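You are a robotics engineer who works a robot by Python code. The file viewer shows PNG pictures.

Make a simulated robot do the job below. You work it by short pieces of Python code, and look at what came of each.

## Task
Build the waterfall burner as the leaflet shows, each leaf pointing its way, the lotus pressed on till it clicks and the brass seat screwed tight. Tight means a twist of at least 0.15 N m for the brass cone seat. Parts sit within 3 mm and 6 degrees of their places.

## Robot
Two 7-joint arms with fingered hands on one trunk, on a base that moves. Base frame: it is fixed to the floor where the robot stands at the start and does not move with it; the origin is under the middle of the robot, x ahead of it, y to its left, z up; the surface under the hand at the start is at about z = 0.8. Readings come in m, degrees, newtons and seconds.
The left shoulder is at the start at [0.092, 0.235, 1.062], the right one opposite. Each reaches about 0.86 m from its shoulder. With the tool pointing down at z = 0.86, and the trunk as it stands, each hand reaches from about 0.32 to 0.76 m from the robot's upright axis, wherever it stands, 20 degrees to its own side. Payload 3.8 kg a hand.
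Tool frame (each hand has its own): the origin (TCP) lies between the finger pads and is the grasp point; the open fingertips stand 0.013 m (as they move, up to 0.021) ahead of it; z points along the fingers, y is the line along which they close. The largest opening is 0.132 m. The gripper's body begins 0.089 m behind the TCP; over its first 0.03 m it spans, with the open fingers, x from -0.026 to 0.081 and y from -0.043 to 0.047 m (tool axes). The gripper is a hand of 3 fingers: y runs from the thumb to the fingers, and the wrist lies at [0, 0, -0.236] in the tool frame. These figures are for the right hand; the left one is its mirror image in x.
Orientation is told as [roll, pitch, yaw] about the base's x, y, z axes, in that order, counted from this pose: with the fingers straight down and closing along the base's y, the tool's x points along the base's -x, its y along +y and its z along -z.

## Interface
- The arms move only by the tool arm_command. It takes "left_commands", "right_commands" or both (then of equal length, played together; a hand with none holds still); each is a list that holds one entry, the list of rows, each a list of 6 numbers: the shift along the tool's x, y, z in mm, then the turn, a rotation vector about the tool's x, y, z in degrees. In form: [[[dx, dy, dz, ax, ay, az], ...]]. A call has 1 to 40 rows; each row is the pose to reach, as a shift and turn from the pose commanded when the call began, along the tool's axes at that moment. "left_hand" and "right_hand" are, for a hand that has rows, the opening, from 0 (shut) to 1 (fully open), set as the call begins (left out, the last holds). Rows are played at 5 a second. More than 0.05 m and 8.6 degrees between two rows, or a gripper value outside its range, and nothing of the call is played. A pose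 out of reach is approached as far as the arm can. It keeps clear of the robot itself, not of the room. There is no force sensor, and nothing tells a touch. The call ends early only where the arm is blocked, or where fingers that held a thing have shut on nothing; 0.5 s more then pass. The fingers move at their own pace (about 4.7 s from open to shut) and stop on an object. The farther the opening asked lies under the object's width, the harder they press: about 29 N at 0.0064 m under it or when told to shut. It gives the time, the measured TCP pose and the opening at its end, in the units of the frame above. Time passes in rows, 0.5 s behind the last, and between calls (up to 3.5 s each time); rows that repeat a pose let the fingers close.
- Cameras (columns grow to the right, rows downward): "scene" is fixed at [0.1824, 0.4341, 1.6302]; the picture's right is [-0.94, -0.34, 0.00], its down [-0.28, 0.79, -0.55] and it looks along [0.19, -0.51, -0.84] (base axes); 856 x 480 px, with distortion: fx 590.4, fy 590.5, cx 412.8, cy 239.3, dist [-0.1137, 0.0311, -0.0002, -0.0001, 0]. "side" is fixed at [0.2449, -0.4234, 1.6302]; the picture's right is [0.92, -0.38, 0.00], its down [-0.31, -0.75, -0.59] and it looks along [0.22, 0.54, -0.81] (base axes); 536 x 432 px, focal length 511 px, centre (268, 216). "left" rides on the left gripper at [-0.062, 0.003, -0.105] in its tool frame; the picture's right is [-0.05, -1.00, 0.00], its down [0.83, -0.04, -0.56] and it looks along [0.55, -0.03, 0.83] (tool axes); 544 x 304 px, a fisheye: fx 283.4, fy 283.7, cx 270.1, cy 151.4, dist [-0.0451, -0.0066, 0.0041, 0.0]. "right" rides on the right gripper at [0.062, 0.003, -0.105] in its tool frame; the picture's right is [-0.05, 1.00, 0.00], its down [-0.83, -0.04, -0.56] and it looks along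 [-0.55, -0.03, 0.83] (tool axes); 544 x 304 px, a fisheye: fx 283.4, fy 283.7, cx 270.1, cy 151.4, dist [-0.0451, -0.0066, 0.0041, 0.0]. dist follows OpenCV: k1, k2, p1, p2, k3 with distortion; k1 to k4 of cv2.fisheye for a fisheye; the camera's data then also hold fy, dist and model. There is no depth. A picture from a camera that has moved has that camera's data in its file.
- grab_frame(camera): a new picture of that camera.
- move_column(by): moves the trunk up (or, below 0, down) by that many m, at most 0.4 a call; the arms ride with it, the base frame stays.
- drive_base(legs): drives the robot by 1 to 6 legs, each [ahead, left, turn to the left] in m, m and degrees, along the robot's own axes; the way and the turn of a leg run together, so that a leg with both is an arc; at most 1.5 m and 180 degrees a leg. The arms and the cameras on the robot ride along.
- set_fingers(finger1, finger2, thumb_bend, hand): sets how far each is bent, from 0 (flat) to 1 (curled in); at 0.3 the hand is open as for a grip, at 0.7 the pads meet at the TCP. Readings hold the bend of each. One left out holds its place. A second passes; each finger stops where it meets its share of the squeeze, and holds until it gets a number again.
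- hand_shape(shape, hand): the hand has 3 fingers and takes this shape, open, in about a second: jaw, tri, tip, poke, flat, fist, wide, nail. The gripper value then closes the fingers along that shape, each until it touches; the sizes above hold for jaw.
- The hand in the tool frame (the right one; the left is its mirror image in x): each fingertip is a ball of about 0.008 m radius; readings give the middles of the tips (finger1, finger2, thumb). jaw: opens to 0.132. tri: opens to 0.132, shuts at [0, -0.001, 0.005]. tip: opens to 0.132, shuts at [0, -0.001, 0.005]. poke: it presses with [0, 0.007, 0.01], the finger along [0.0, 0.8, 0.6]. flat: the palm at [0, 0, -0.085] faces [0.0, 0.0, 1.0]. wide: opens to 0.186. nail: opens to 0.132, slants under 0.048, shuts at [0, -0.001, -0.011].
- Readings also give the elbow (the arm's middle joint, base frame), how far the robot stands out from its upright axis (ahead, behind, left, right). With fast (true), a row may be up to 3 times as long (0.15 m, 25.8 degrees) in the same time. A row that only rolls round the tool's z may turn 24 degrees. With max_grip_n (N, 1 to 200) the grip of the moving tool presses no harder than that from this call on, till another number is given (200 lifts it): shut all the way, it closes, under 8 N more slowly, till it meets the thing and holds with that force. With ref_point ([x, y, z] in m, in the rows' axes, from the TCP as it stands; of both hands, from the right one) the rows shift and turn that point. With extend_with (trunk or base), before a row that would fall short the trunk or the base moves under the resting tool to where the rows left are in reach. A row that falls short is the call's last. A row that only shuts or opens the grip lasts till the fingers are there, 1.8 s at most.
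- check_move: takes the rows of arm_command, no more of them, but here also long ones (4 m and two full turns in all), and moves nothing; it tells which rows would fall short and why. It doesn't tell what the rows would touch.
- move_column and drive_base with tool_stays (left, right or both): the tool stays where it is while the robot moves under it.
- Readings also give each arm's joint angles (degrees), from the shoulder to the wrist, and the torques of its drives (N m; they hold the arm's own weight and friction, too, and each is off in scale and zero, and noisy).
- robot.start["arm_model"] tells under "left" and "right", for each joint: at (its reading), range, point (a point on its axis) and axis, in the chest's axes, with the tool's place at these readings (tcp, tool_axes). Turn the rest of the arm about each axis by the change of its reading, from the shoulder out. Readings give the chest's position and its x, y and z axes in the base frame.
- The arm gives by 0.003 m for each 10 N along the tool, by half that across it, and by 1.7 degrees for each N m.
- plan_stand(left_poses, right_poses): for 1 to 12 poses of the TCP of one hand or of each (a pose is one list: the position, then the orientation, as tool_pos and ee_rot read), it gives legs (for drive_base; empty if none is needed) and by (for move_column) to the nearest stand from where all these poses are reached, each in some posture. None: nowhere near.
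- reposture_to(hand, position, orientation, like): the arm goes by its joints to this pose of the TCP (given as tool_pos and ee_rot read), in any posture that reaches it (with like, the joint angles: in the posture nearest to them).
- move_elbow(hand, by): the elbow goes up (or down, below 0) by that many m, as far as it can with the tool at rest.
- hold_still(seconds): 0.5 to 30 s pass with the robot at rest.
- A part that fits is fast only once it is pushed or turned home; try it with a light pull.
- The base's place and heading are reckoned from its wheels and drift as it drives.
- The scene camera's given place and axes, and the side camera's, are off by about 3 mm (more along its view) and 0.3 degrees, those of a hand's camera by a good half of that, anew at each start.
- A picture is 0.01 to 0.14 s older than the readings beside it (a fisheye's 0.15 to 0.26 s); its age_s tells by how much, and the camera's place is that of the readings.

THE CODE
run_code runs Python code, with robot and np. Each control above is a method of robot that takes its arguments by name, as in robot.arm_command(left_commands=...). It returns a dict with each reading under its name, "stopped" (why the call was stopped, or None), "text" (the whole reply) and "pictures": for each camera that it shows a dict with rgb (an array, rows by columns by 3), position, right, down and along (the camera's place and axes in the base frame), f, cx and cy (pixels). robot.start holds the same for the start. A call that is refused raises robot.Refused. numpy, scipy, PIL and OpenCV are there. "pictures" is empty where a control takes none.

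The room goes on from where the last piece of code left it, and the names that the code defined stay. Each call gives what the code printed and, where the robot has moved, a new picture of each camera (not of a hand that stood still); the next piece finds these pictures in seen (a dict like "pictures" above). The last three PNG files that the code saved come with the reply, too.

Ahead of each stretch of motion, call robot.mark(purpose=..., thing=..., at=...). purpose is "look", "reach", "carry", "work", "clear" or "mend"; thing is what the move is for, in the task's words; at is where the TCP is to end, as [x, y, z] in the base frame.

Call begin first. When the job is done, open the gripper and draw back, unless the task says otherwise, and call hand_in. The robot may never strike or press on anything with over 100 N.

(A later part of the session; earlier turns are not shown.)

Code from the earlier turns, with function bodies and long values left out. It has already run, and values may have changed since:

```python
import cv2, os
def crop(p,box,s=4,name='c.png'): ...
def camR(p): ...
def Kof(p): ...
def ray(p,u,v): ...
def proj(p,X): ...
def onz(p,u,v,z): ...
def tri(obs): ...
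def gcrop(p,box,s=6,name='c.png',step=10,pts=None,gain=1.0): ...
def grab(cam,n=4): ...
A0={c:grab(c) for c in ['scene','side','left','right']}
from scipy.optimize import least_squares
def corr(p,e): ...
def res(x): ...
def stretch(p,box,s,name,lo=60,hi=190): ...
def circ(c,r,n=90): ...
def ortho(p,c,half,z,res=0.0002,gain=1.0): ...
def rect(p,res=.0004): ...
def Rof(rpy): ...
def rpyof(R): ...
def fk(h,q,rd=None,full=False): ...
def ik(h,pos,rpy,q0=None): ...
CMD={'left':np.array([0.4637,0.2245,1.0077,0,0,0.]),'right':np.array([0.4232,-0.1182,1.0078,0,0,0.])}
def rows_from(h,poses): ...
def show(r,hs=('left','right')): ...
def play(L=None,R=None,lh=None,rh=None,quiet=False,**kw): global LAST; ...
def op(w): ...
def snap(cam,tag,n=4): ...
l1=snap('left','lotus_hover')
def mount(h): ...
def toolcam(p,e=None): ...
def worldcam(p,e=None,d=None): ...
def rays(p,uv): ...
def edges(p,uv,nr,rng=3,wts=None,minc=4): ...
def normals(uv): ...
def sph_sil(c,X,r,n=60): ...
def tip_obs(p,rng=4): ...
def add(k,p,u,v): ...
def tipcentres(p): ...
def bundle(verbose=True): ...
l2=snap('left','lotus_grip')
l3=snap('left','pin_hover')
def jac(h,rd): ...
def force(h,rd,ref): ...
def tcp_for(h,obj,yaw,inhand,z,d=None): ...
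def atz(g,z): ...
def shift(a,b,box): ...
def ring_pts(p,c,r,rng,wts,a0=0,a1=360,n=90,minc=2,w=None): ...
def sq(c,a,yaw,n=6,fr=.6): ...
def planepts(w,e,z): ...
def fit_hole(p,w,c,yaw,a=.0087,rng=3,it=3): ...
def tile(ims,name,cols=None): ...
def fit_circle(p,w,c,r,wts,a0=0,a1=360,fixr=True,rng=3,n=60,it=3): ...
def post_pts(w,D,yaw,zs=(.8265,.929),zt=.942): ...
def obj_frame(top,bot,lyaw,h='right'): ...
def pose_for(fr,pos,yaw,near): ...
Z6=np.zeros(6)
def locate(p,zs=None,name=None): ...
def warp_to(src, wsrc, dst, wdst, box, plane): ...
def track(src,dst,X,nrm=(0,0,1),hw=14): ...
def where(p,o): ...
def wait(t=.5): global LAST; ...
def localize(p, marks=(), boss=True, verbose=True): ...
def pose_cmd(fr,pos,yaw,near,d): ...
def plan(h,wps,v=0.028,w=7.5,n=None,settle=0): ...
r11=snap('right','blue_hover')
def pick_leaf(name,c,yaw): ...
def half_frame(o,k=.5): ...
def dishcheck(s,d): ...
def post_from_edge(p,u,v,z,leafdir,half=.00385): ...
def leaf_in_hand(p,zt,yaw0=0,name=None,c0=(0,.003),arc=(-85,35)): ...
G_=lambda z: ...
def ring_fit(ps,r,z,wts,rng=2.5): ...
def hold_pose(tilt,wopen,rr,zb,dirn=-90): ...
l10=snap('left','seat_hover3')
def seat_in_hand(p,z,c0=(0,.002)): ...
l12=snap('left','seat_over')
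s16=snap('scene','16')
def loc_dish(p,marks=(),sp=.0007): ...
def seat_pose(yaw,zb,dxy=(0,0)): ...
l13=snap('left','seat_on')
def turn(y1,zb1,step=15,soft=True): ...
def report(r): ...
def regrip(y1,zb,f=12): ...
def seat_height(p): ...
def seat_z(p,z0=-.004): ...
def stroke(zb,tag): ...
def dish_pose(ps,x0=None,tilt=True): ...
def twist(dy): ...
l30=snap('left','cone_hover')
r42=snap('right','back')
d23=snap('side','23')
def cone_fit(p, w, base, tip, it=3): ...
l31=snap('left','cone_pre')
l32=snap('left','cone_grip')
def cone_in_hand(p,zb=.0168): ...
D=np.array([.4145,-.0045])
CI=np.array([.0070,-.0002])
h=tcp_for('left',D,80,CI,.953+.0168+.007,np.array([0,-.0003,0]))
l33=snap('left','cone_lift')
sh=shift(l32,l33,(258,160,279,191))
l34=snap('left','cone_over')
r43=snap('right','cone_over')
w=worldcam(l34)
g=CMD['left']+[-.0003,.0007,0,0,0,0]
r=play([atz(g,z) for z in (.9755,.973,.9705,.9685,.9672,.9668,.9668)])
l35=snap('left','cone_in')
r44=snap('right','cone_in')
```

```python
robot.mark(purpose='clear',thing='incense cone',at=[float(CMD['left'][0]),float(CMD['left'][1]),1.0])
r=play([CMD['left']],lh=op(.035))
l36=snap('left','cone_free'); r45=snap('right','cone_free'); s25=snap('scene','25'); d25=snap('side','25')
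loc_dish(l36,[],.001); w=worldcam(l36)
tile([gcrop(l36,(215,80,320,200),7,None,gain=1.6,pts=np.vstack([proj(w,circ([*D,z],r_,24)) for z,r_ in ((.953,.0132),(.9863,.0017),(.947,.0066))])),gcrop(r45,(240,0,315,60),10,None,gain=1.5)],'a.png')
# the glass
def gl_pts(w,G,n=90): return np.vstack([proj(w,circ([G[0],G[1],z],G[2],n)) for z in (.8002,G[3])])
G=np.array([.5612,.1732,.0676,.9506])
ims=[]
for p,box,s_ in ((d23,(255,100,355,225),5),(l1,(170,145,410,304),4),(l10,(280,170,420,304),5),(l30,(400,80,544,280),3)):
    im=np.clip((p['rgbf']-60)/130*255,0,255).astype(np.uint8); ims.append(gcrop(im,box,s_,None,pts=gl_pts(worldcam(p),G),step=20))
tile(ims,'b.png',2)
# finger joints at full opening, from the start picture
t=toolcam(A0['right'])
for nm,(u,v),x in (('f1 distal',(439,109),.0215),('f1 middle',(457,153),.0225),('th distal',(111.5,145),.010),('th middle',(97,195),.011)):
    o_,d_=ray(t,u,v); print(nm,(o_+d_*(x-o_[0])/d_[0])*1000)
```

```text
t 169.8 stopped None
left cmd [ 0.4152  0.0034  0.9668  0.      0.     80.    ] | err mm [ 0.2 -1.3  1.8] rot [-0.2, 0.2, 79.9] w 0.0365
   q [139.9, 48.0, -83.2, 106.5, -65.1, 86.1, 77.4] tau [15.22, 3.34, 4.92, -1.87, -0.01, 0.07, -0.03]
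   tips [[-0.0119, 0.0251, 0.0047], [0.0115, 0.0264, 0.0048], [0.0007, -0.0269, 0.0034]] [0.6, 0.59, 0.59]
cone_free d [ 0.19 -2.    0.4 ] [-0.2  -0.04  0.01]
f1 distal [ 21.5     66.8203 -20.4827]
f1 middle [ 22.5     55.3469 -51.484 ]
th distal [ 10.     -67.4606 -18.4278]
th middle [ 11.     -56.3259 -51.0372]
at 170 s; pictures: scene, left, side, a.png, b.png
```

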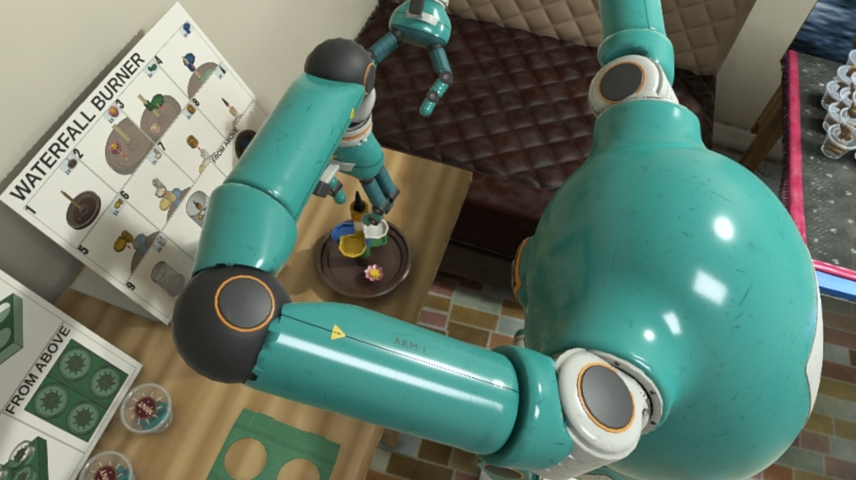

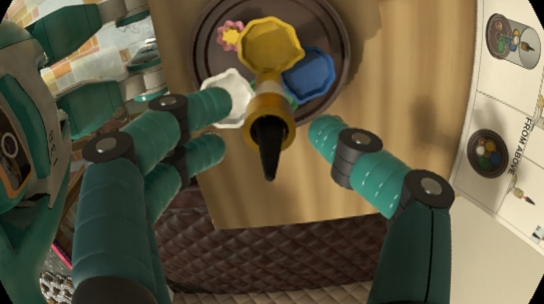

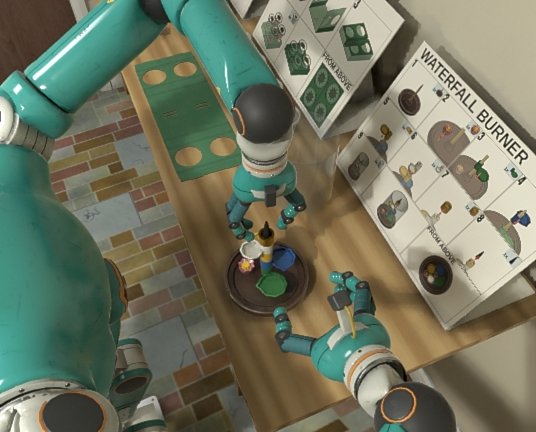

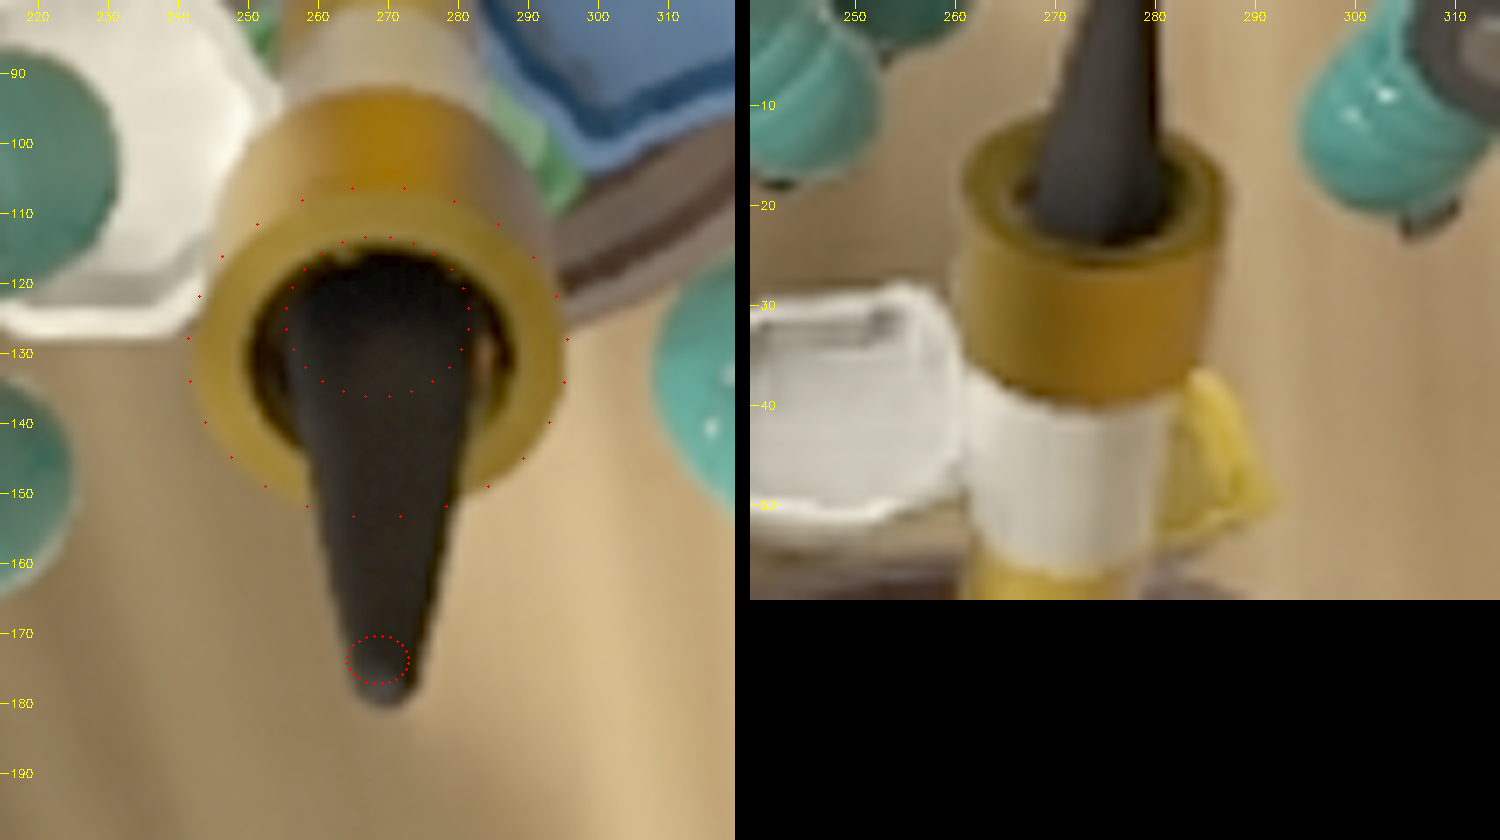

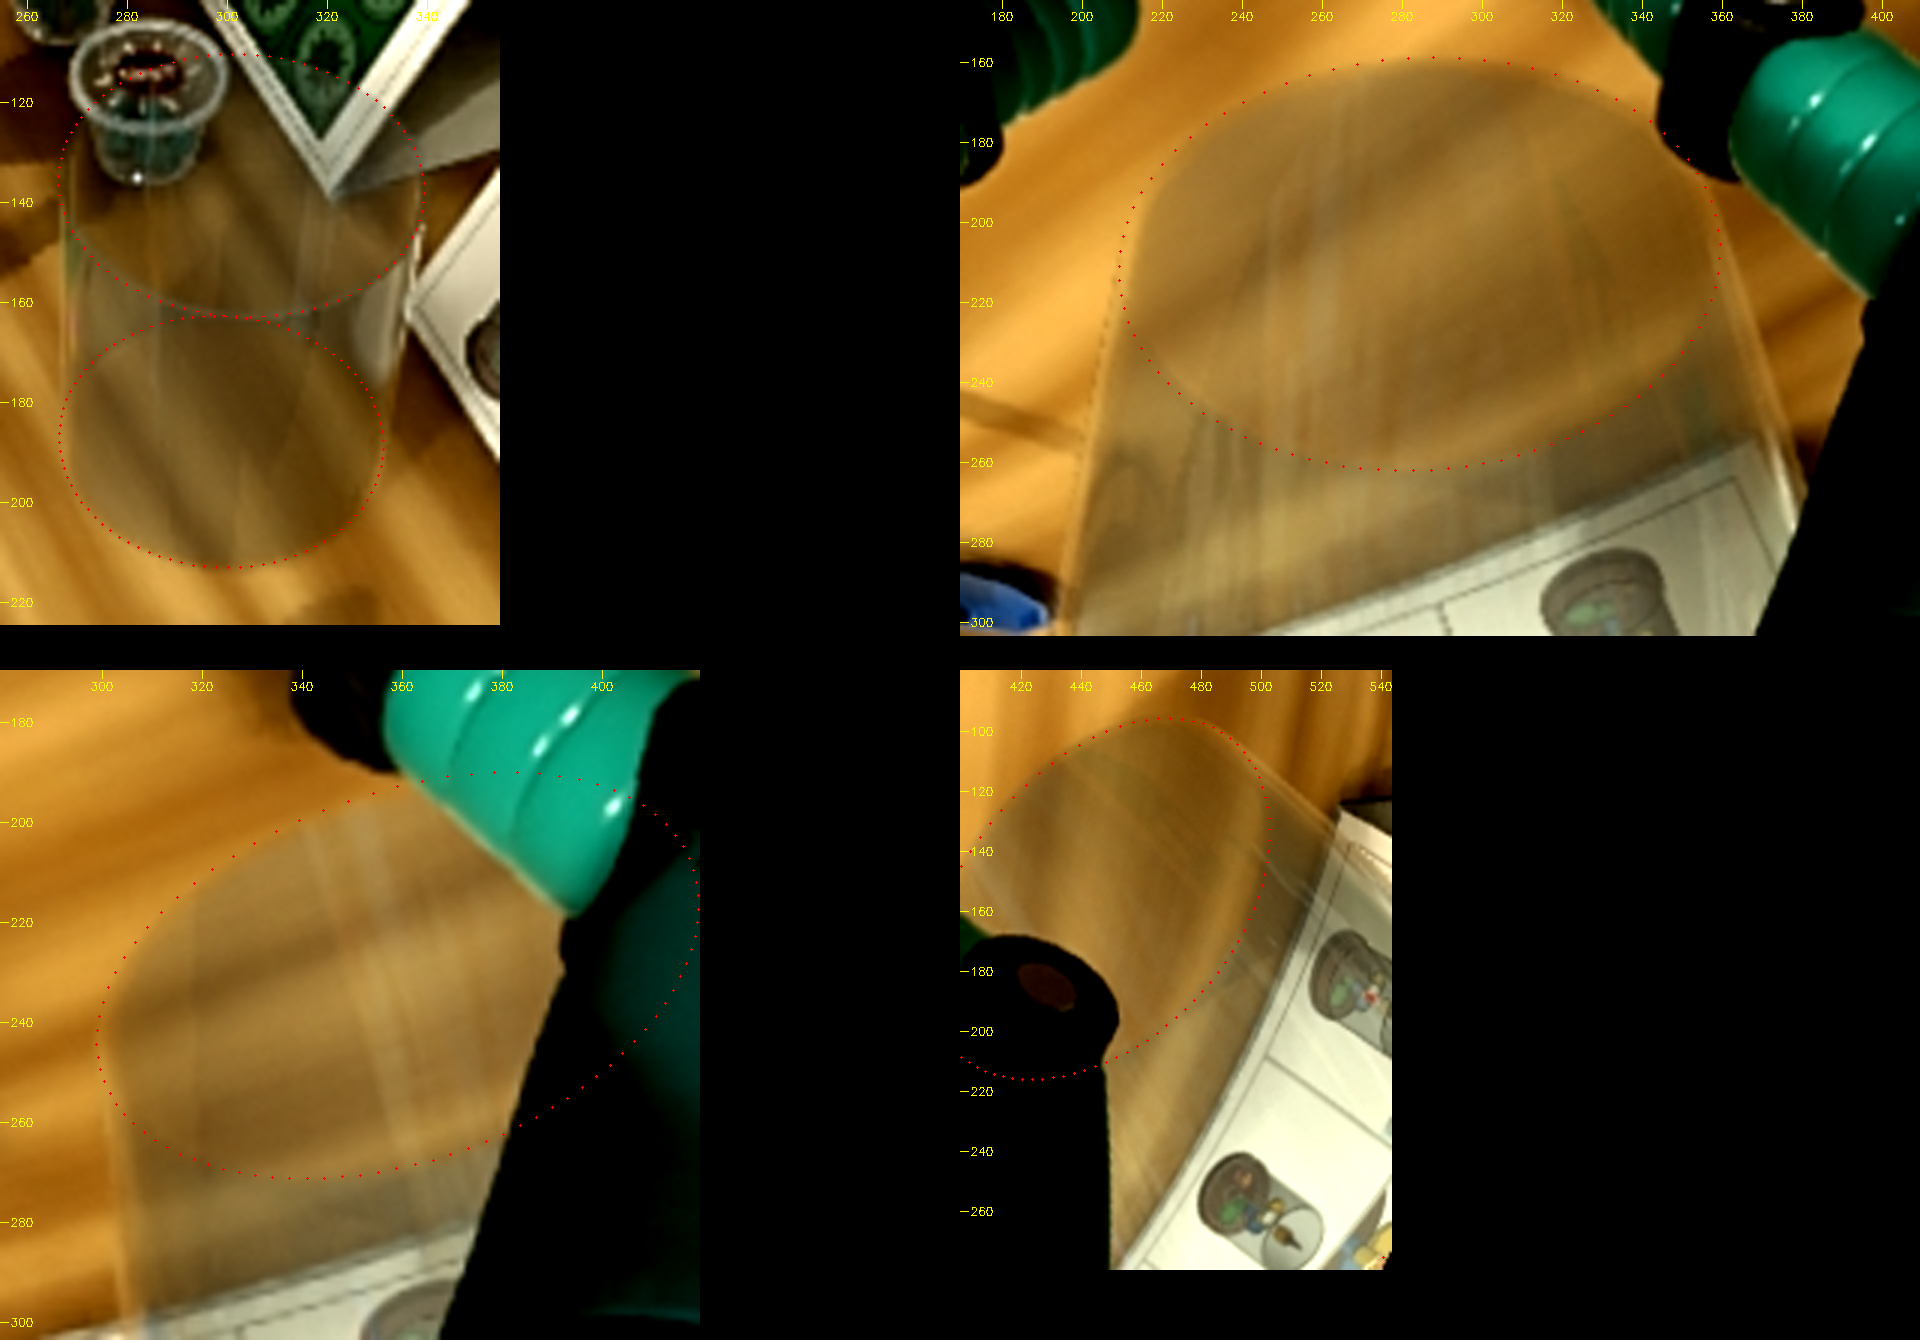

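```python
def chroma(p):
    q=dict(p); f=p['rgbf']; c=255*f[...,2]/(f[...,0]+1); q['rgbf']=np.dstack([c,c,c]); return q
def glass_fit(ps,x,z,free_z=False):
    x=np.r_[x[:3],z]
    for it in range(3):
        ES=[]
        for p in ps:
            w=worldcam(p); a=np.degrees(np.arctan2(*(w['position'][:2]-x[:2])[::-1]))+(180 if free_z else 0)
            ES.append((w,ring_pts(chroma(p),[x[0],x[1],x[3]],x[2],2.5,[-.33]*3,a-65,a+65,n=80,minc=1.5,w=w)))
        s=least_squares(lambda y:np.concatenate([[(y[3]-z)*(100 if free_z else 1e6)]]+[(np.hypot(*(planepts(w,e,y[3])[:,:2]-y[:2]).T)-y[2])/.0004 for w,e in ES if len(e)]),x,x_scale=.001,loss='cauchy'); x=s.x
    print(x,np.median(np.abs(s.fun))*.4,[len(e) for w,e in ES]); return x
loc_dish(r42,[],.001)
Gb=glass_fit([l1,l2,l3,l10,l12,l13,l30,r42,d23,s16,r11],G,.8002)
G[:3]=Gb[:3]
g=CMD['left'].copy(); h=np.r_[G[0],G[1],.995,0,0,80]
GZ=.9506-.012+.004
robot.mark(purpose='reach',thing='glass tube',at=[float(G[0]),float(G[1]),GZ])
Lp=plan('left',[g+[.002,.010,.036,0,0,0],[.47,.085,1.02,0,0,80],h],v=.022)
r=play(Lp,lh=1,max_grip_n=20)
LAST=robot.hand_shape(shape='wide',hand='left'); show(LAST,['left'])
l37=snap('left','glass_hover'); s26=snap('scene','26'); d26=snap('side','26'); r46=snap('right','26')
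gcrop(l37,(0,0,544,304),2.5,'a.png',pts=gl_pts(worldcam(l37,d=Z6),G),step=20)
tile([gcrop(s26,(335,180,385,240),10,None,gain=1.4,pts=proj(worldcam(s26),np.array([[*D,z] for z in (.953,.987)]))),gcrop(d26,(241,205,291,265),10,None,gain=1.4,pts=proj(worldcam(d26),np.array([[*D,z] for z in (.953,.987)])))],'b.png')
```

```text
back d [ 0.31 -0.73 -0.68] [ 0.12 -0.01 -0.02]
[0.5618 0.1737 0.066  0.8002] 0.8045427223683301 [79, 79, 80, 51, 80, 80, 71, 80, 80, 32, 67]
t 173.3 stopped None
left cmd [ 0.5618  0.1737  0.995   0.      0.     80.    ] | err mm [ 0.3 -0.1  0.6] rot [-0.2, 0.1, 79.9] w 0.1309
   q [134.1, 63.1, -84.9, 84.2, -69.6, 96.4, 40.6] tau [16.02, 2.88, 4.8, -1.79, 0.0, -0.02, -0.06]
   tips [[-0.0123, 0.0738, 0.0052], [0.0112, 0.0743, 0.005], [-0.0001, -0.0749, 0.0043]] [0.3, 0.3, 0.3]
t 174.2 stopped None
left cmd [ 0.5618  0.1737  0.995   0.      0.     80.    ] | err mm [ 0.3 -0.1  0.9] rot [-0.2, 0.2, 79.9] w 0.1857
   q [134.1, 63.2, -84.9, 84.2, -69.6, 96.3, 40.6] tau [15.93, 2.77, 5.11, -1.47, 0.0, 0.04, -0.01]
   tips [[-0.0126, 0.1017, -0.0126], [0.0124, 0.1012, -0.0125], [-0.0008, -0.1022, -0.0145]] [0.03, 0.03, 0.0]
at 174 s; pictures: scene, left, side, a.png, b.png
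```

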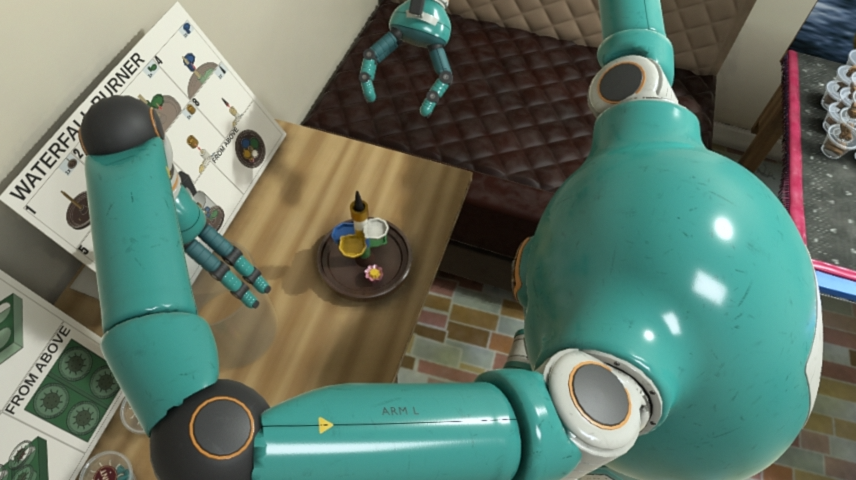

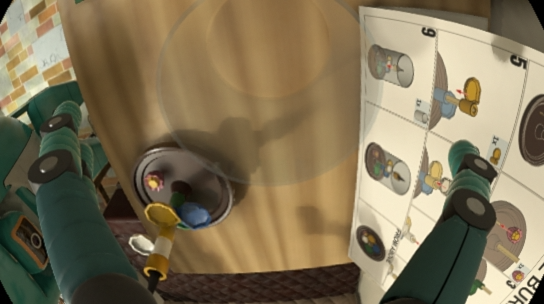

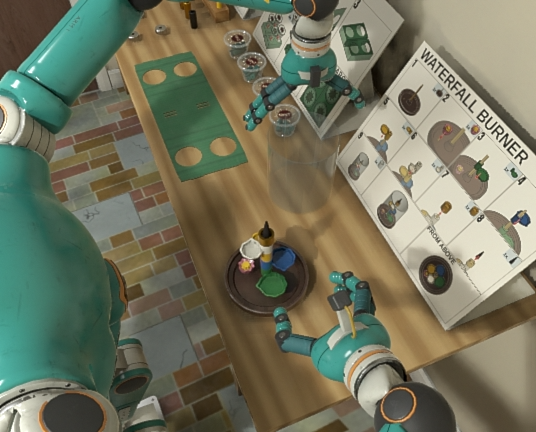

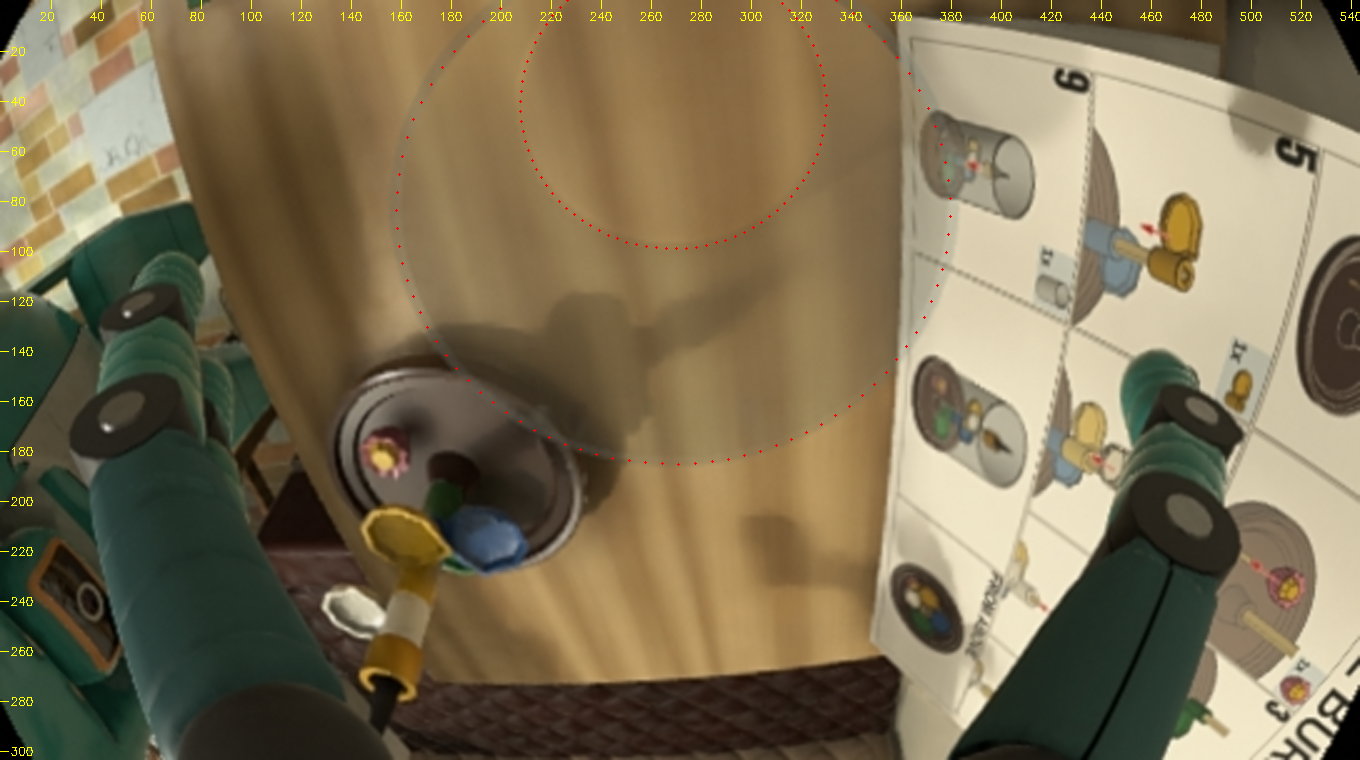

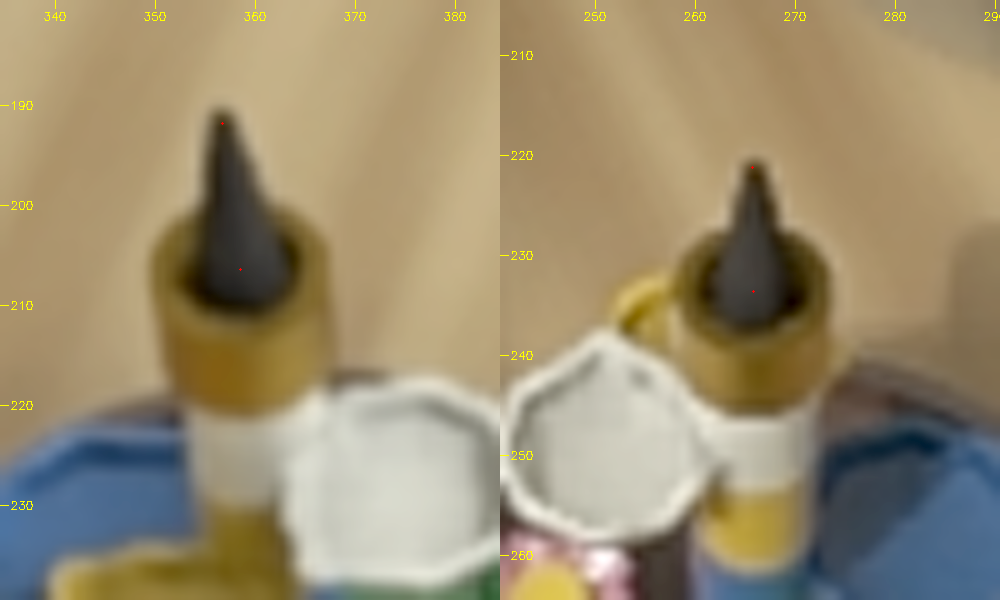

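```python
w=worldcam(l37,d=Z6)
c,r_,e=fit_circle(chroma(l37),w,[*G[:2],.9506],.0668,[-.33]*3,80+65,80+295,fixr=False,rng=3,n=160); print('top outer',c,r_)
c2,r2_,e2=fit_circle(chroma(l37),w,[*G[:2],.8002],.0645,[.33]*3,80+65,80+295,fixr=False,rng=3,n=160); print('bottom inner',c2,r2_)
g=np.r_[(c[:2]+G[:2])/2,.939,0,0,80]
test=plan('left',[g,atz(g,1.14),np.r_[D,1.145,0,0,80],np.r_[D,.955,0,0,80]],v=.04)
print(robot.check_move(left_commands=[rows_from('left',test)])['text'])
r=play(plan('left',[g],v=.016),lh=.152/.186)
l38=snap('left','glass_pre'); GREF=r
r=play([g],lh=0,max_grip_n=20)
l39=snap('left','glass_grip'); s27=snap('scene','27'); d27=snap('side','27')
print(force('left',r,GREF))
gcrop(l39,(0,0,544,304),2.5,'a.png',pts=gl_pts(worldcam(l39,d=Z6),G),step=20)
tile([gcrop(d27,(240,70,370,220),5,None,gain=1.3),gcrop(s27,(160,220,310,380),5,None,gain=1.3)],'b.png')
```

```text
top outer [0.562  0.1742 0.9506] 0.06754361437246438
bottom inner [0.5635 0.1722 0.8002] 0.06419596811548497
every row is in reach
left fingertips at the last pose, as now bent (base frame): [[0.317, 0.024, 0.967], [0.313, 0.001, 0.967], [0.515, -0.023, 0.97]]
t 175.8 stopped None
left cmd [ 0.5619  0.174   0.939   0.      0.     80.    ] | err mm [-1.  -1.   0.3] rot [-0.2, 0.2, 79.9] w 0.1465
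   q [128.8, 63.7, -85.9, 88.5, -72.8, 90.5, 42.2] tau [16.29, 3.54, 5.44, -1.04, 0.01, 0.08, -0.02]
   tips [[-0.0121, 0.0833, -0.0008], [0.012, 0.0836, 0.0006], [-0.0003, -0.0854, -0.0012]] [0.22, 0.22, 0.21]
t 177.3 stopped None
left cmd [ 0.5619  0.174   0.939   0.      0.     80.    ] | err mm [-0.1 -1.7  2.3] rot [-0.3, 0.2, 79.9] w 0.1294
   q [128.9, 63.8, -85.9, 88.6, -72.8, 90.5, 42.2] tau [16.01, 2.86, 4.82, -0.84, -0.06, -0.17, 0.05]
   tips [[-0.0121, 0.0735, 0.0048], [0.0115, 0.0723, 0.0056], [-0.0008, -0.0765, 0.0028]] [0.31, 0.3, 0.31]
(array([ 0.9, -0.7, -1.8]), array([-0.28, -0.68, -0.62,  0.2 , -0.07, -0.25,  0.07]))
at 177 s; pictures: scene, left, side, a.png, b.png
```

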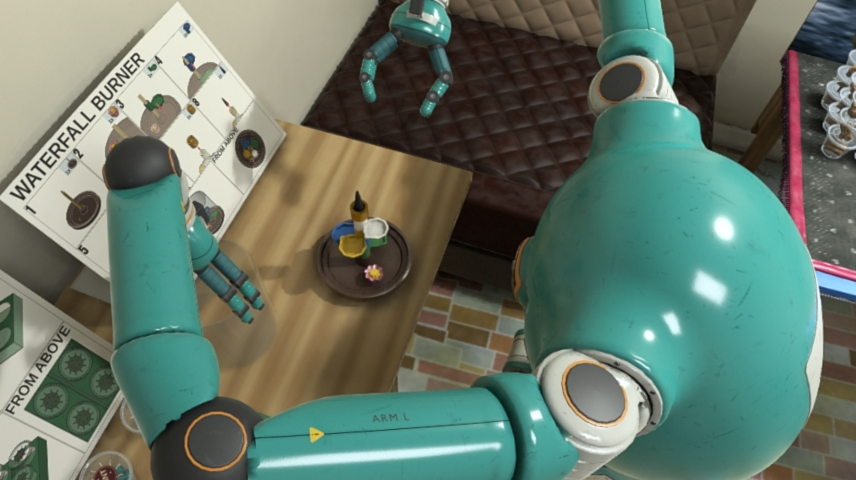

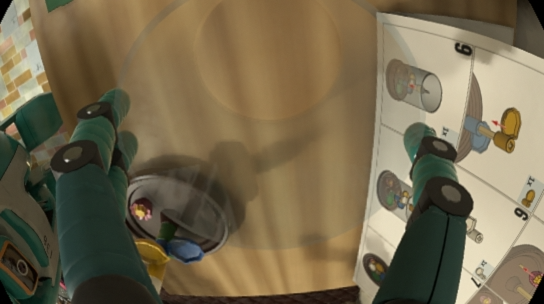

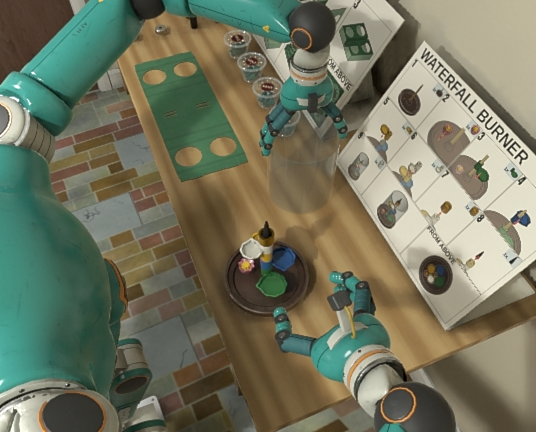

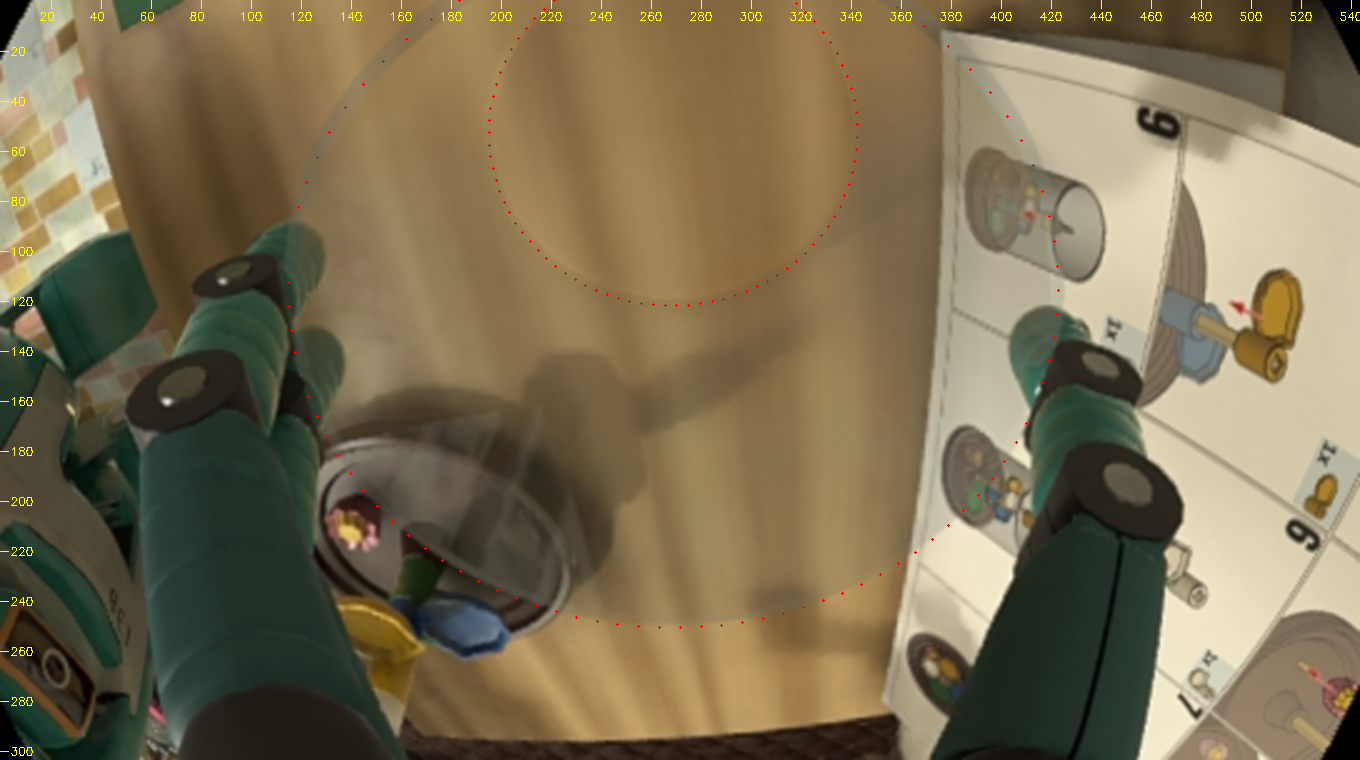

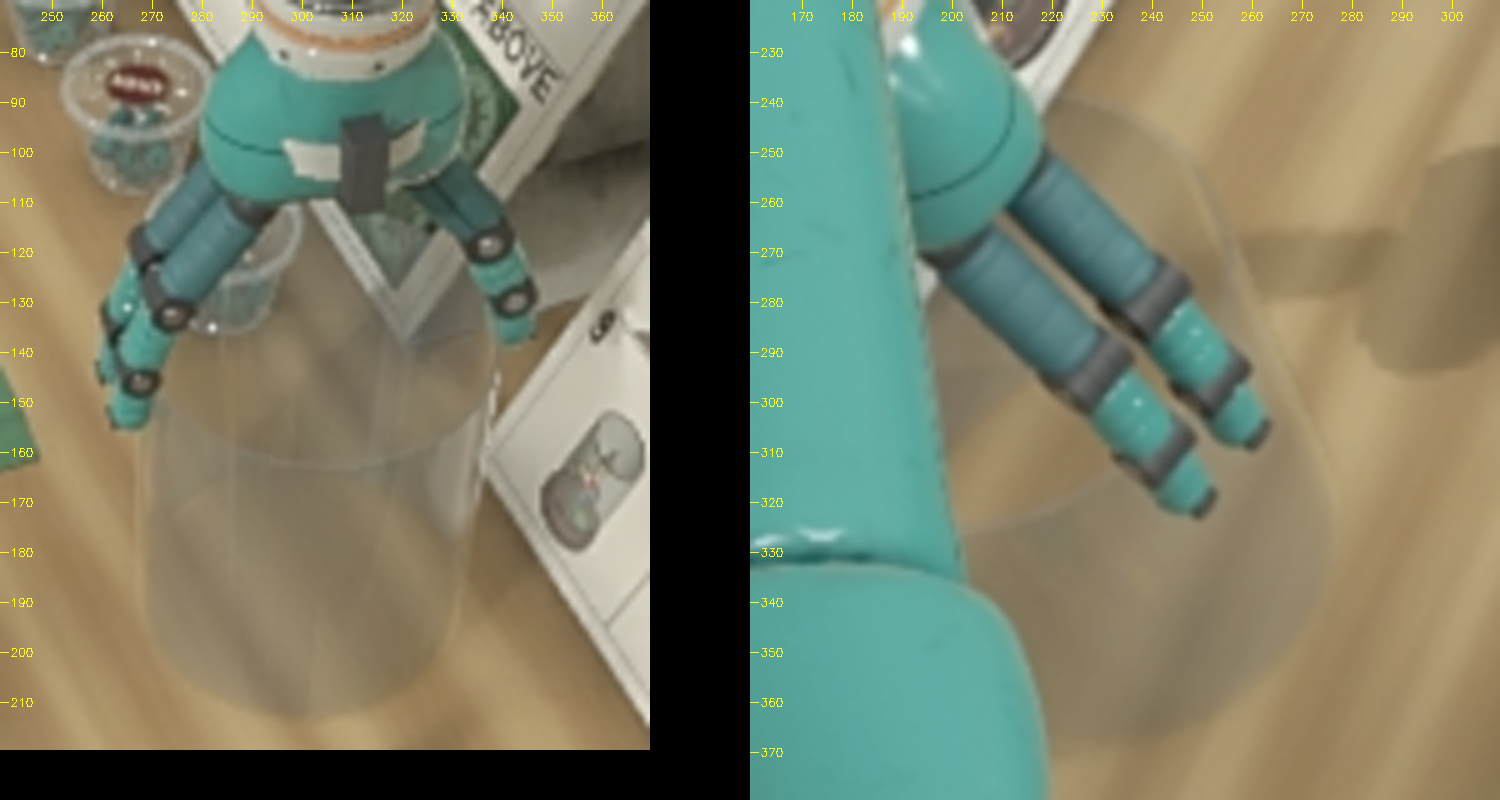

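```python
def glass_in_hand(p,x0=(0,-.002,-.010,0,-.002)):
    t=toolcam(p); q=chroma(p); x=np.array(x0,float)
    for it in range(3):
        e1=np.vstack([ring_pts(q,x[:3],.0673,4 if it==0 else 2,[-.33]*3,a0,a1,n,1.5,t) for a0,a1,n in ((-55,60,80),(108,150,30),(200,262,40))])
        e2=ring_pts(q,[x[3],x[4],x[2]+.1504],.0642,3 if it==0 else 2,[.33]*3,-130,130,140,1.2,t)
        f=lambda y:np.r_[(np.hypot(*(planepts(t,e1,y[2])[:,:2]-y[:2]).T)-.0673)/.0002,(np.hypot(*(planepts(t,e2,y[2]+.1504)[:,:2]-y[3:]).T)-.0642)/.0004]
        s=least_squares(f,x,x_scale=.001,loss='cauchy'); x=s.x
    print(p['tag'],'top',np.round(x[:3]*1000,2),'bottom',np.round(x[3:]*1000,2),len(e1),len(e2),round(np.median(np.abs(s.fun)),2)); return x,np.vstack([e1,e2])
x38,_=glass_in_hand(l38); x39,_=glass_in_hand(l39)
g=CMD['left'].copy()
robot.mark(purpose='carry',thing='glass tube',at=[float(D[0]),float(D[1]),.956])
r=play([g+[0,0,z,0,0,0] for z in (.002,.005,.008,.010,.011)]); print(force('left',r,GREF))
l40=snap('left','glass_lift'); x40,e=glass_in_hand(l40,x39)
r=wait(1.0); show(r,['left']); print(force('left',r,GREF))
l41=snap('left','glass_lift2'); x41,e=glass_in_hand(l41,x40)
gcrop(l41,(80,0,460,280),3.5,'a.png',pts=e,step=20)
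```

```text
glass_pre top [ -0.59   0.51 -11.24] bottom [ 1.52 -0.81] 130 98 1.22
glass_grip top [ -0.42  -0.1  -10.7 ] bottom [ 1.9 -1.1] 130 99 1.18
t 178.7 stopped None
left cmd [ 0.5619  0.174   0.95    0.      0.     80.    ] | err mm [-0.1 -1.6 -0.1] rot [-0.2, 0.2, 79.9] w 0.1292
   q [129.7, 63.7, -85.4, 87.8, -72.2, 91.7, 41.9] tau [18.15, 2.64, 6.11, -1.48, 0.09, 0.17, -0.08]
   tips [[-0.0121, 0.0735, 0.0048], [0.0115, 0.0723, 0.0056], [-0.0008, -0.0765, 0.0028]] [0.31, 0.31, 0.31]
(array([-0.5, -0. ,  3.1]), array([ 1.86, -0.9 ,  0.67, -0.44,  0.08,  0.09, -0.06]))
glass_lift top [ -0.5   -0.39 -10.56] bottom [-0.25 -0.04] 122 120 1.16
t 179.7 stopped None
left cmd [ 0.5619  0.174   0.95    0.      0.     80.    ] | err mm [-0.1 -1.6  0.1] rot [-0.2, 0.2, 79.9] w 0.1292
   q [129.7, 63.6, -85.4, 87.7, -72.2, 91.7, 41.9] tau [17.28, 3.09, 5.76, -1.46, 0.04, 0.08, 0.03]
   tips [[-0.0121, 0.0735, 0.0048], [0.0115, 0.0723, 0.0056], [-0.0008, -0.0765, 0.0028]] [0.31, 0.31, 0.31]
(array([-0.1, -0.1,  1.6]), array([ 0.99, -0.45,  0.32, -0.42,  0.03,  0.  ,  0.05]))
glass_lift2 top [ -0.34  -0.26 -10.43] bottom [-0.06 -0.12] 124 120 1.12
at 180 s; pictures: scene, left, side, a.png
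```

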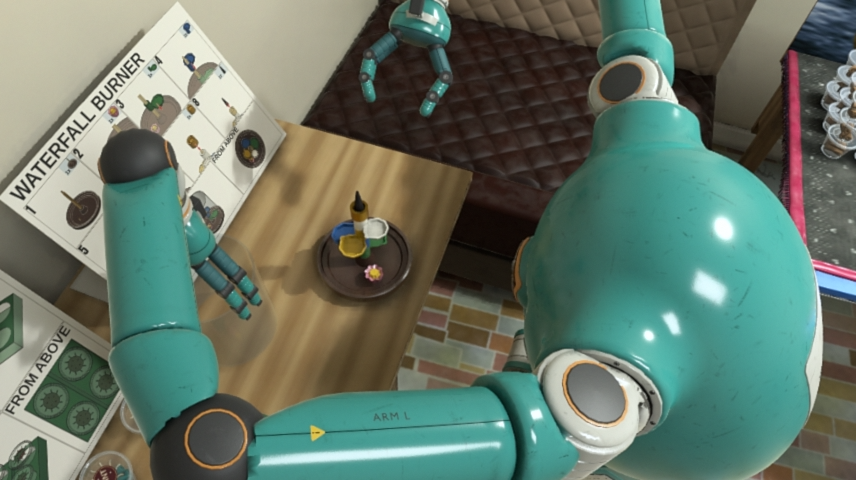

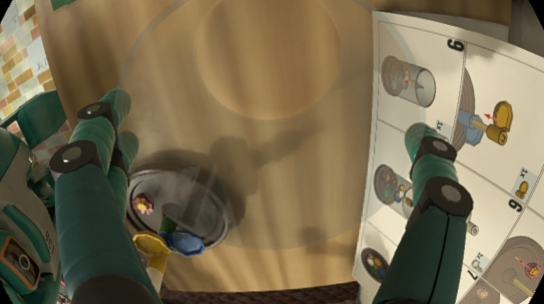

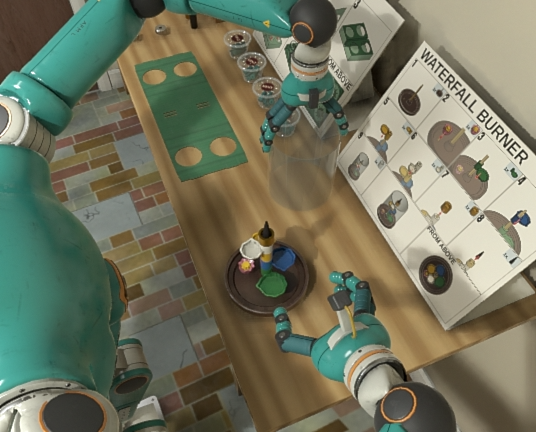

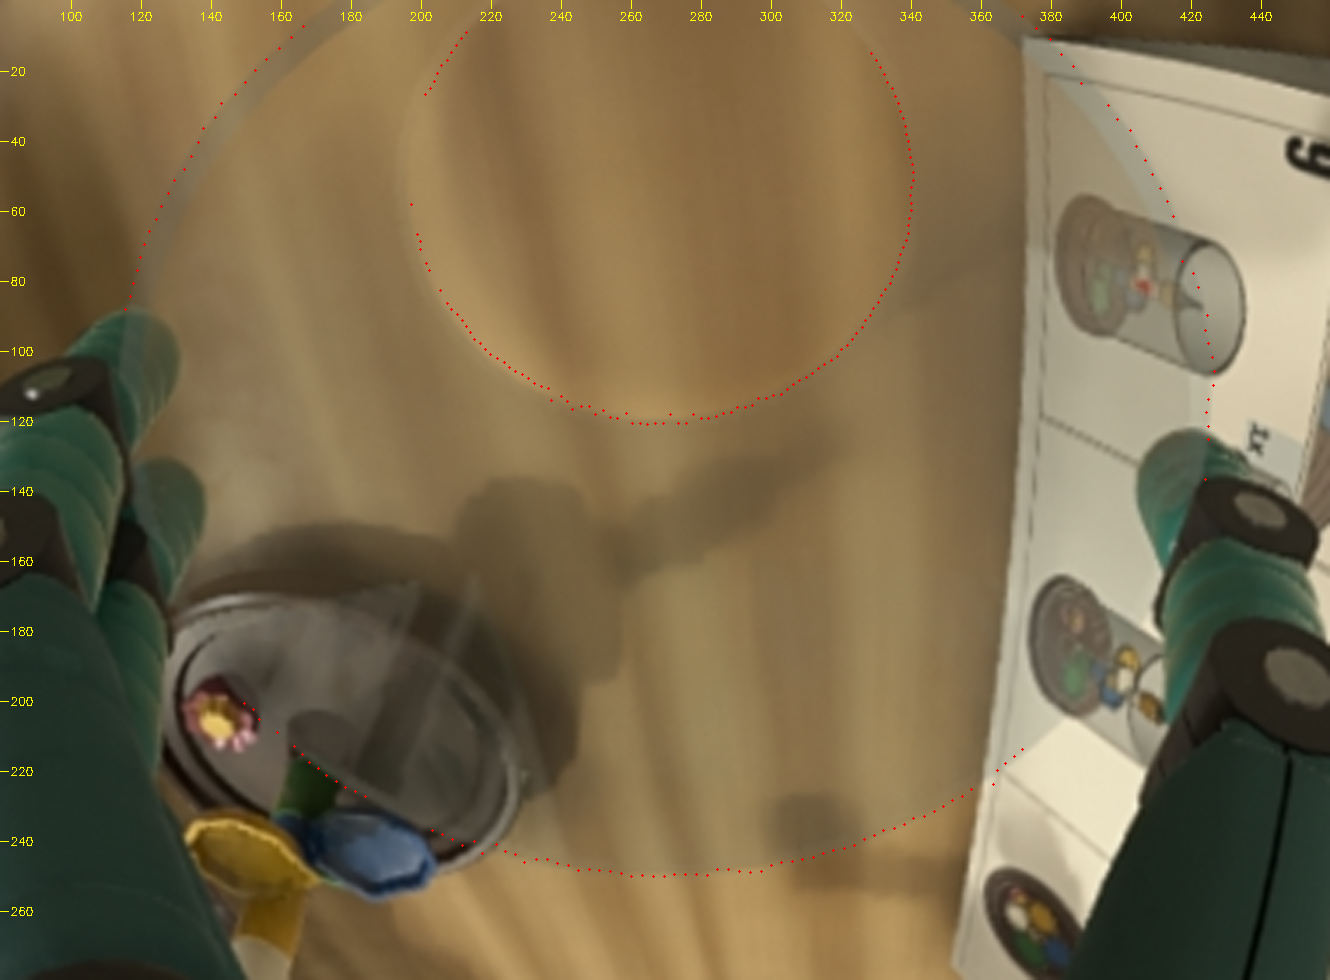

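```python
tgt=np.r_[D+[0,.0005],.972,0,0,80]
Lp=plan('left',[[.557,.168,1.03,0,0,80],[.520,.123,1.135,0,0,80],[.458,.048,1.152,0,0,80],atz(tgt,1.115),tgt],v=.021,settle=1)
Q=np.array(Lp); dd=np.hypot(*(Q[:,:2]-D).T); zb=Q[:,2]-.141
print(len(Lp),np.round(np.c_[dd,zb][8:26],3).tolist())
assert zb[(dd>.045)&(dd<.13)].min()>1.0 and dd[zb<.96][dd[zb<.96]<.15].max()<.002
ck=robot.check_move(left_commands=[rows_from('left',Lp)])['text']; print(ck); assert ck.startswith('every row')
r=play(Lp)
l42=snap('left','glass_over'); r47=snap('right','glass_over'); s28=snap('scene','28'); d28=snap('side','28')
x42,e=glass_in_hand(l42,x41); pts=loc_dish(l42,[],.001)
ob=(np.r_[x42[:3]],np.r_[x42[3:],x42[2]+.1504]); print(where(l42,ob))
gcrop(l42,(170,0,370,150),6,'a.png',pts=e,gain=1.4)
w=worldcam(r47,d=r42['d'])
gcrop(r47,(195,0,345,160),6,'b.png',gain=1.4,pts=proj(w,circ([*D,.832],.0673,60)))
```

```text
29 [[0.189, 0.972], [0.175, 0.988], [0.157, 0.997], [0.137, 1.003], [0.117, 1.006], [0.097, 1.009], [0.076, 1.011], [0.056, 1.01], [0.036, 1.003], [0.018, 0.994], [0.002, 0.98], [0.0, 0.96], [0.0, 0.939], [0.0, 0.919], [0.0, 0.898], [0.0, 0.877], [0.0, 0.857], [0.0, 0.841]]
every row is in reach
left fingertips at the last pose, as now bent (base frame): [[0.345, 0.02, 0.967], [0.341, -0.004, 0.967], [0.489, -0.018, 0.969]]
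t 185.6 stopped None
left cmd [ 0.4145 -0.004   0.972   0.      0.     80.    ] | err mm [ 1.  -1.2 -0.6] rot [-0.2, 0.2, 79.9] w 0.1292
   q [141.2, 46.7, -83.9, 105.1, -64.2, 85.8, 77.2] tau [16.15, 4.25, 5.68, -2.33, 0.11, 0.13, 0.02]
   tips [[-0.0121, 0.0735, 0.0048], [0.0115, 0.0723, 0.0056], [-0.0008, -0.0765, 0.0028]] [0.31, 0.31, 0.31]
glass_over top [ -0.64   0.14 -11.03] bottom [-0.87  1.12] 124 93 0.65
glass_over d [ 1.38 -2.1   0.45] [-0.22  0.02 -0.02]
[array([  0.3867,  -1.0762, 833.0823]), array([  1.3501,  -0.9113, 983.4824])]
at 186 s; pictures: scene, left, side, a.png, b.png
```

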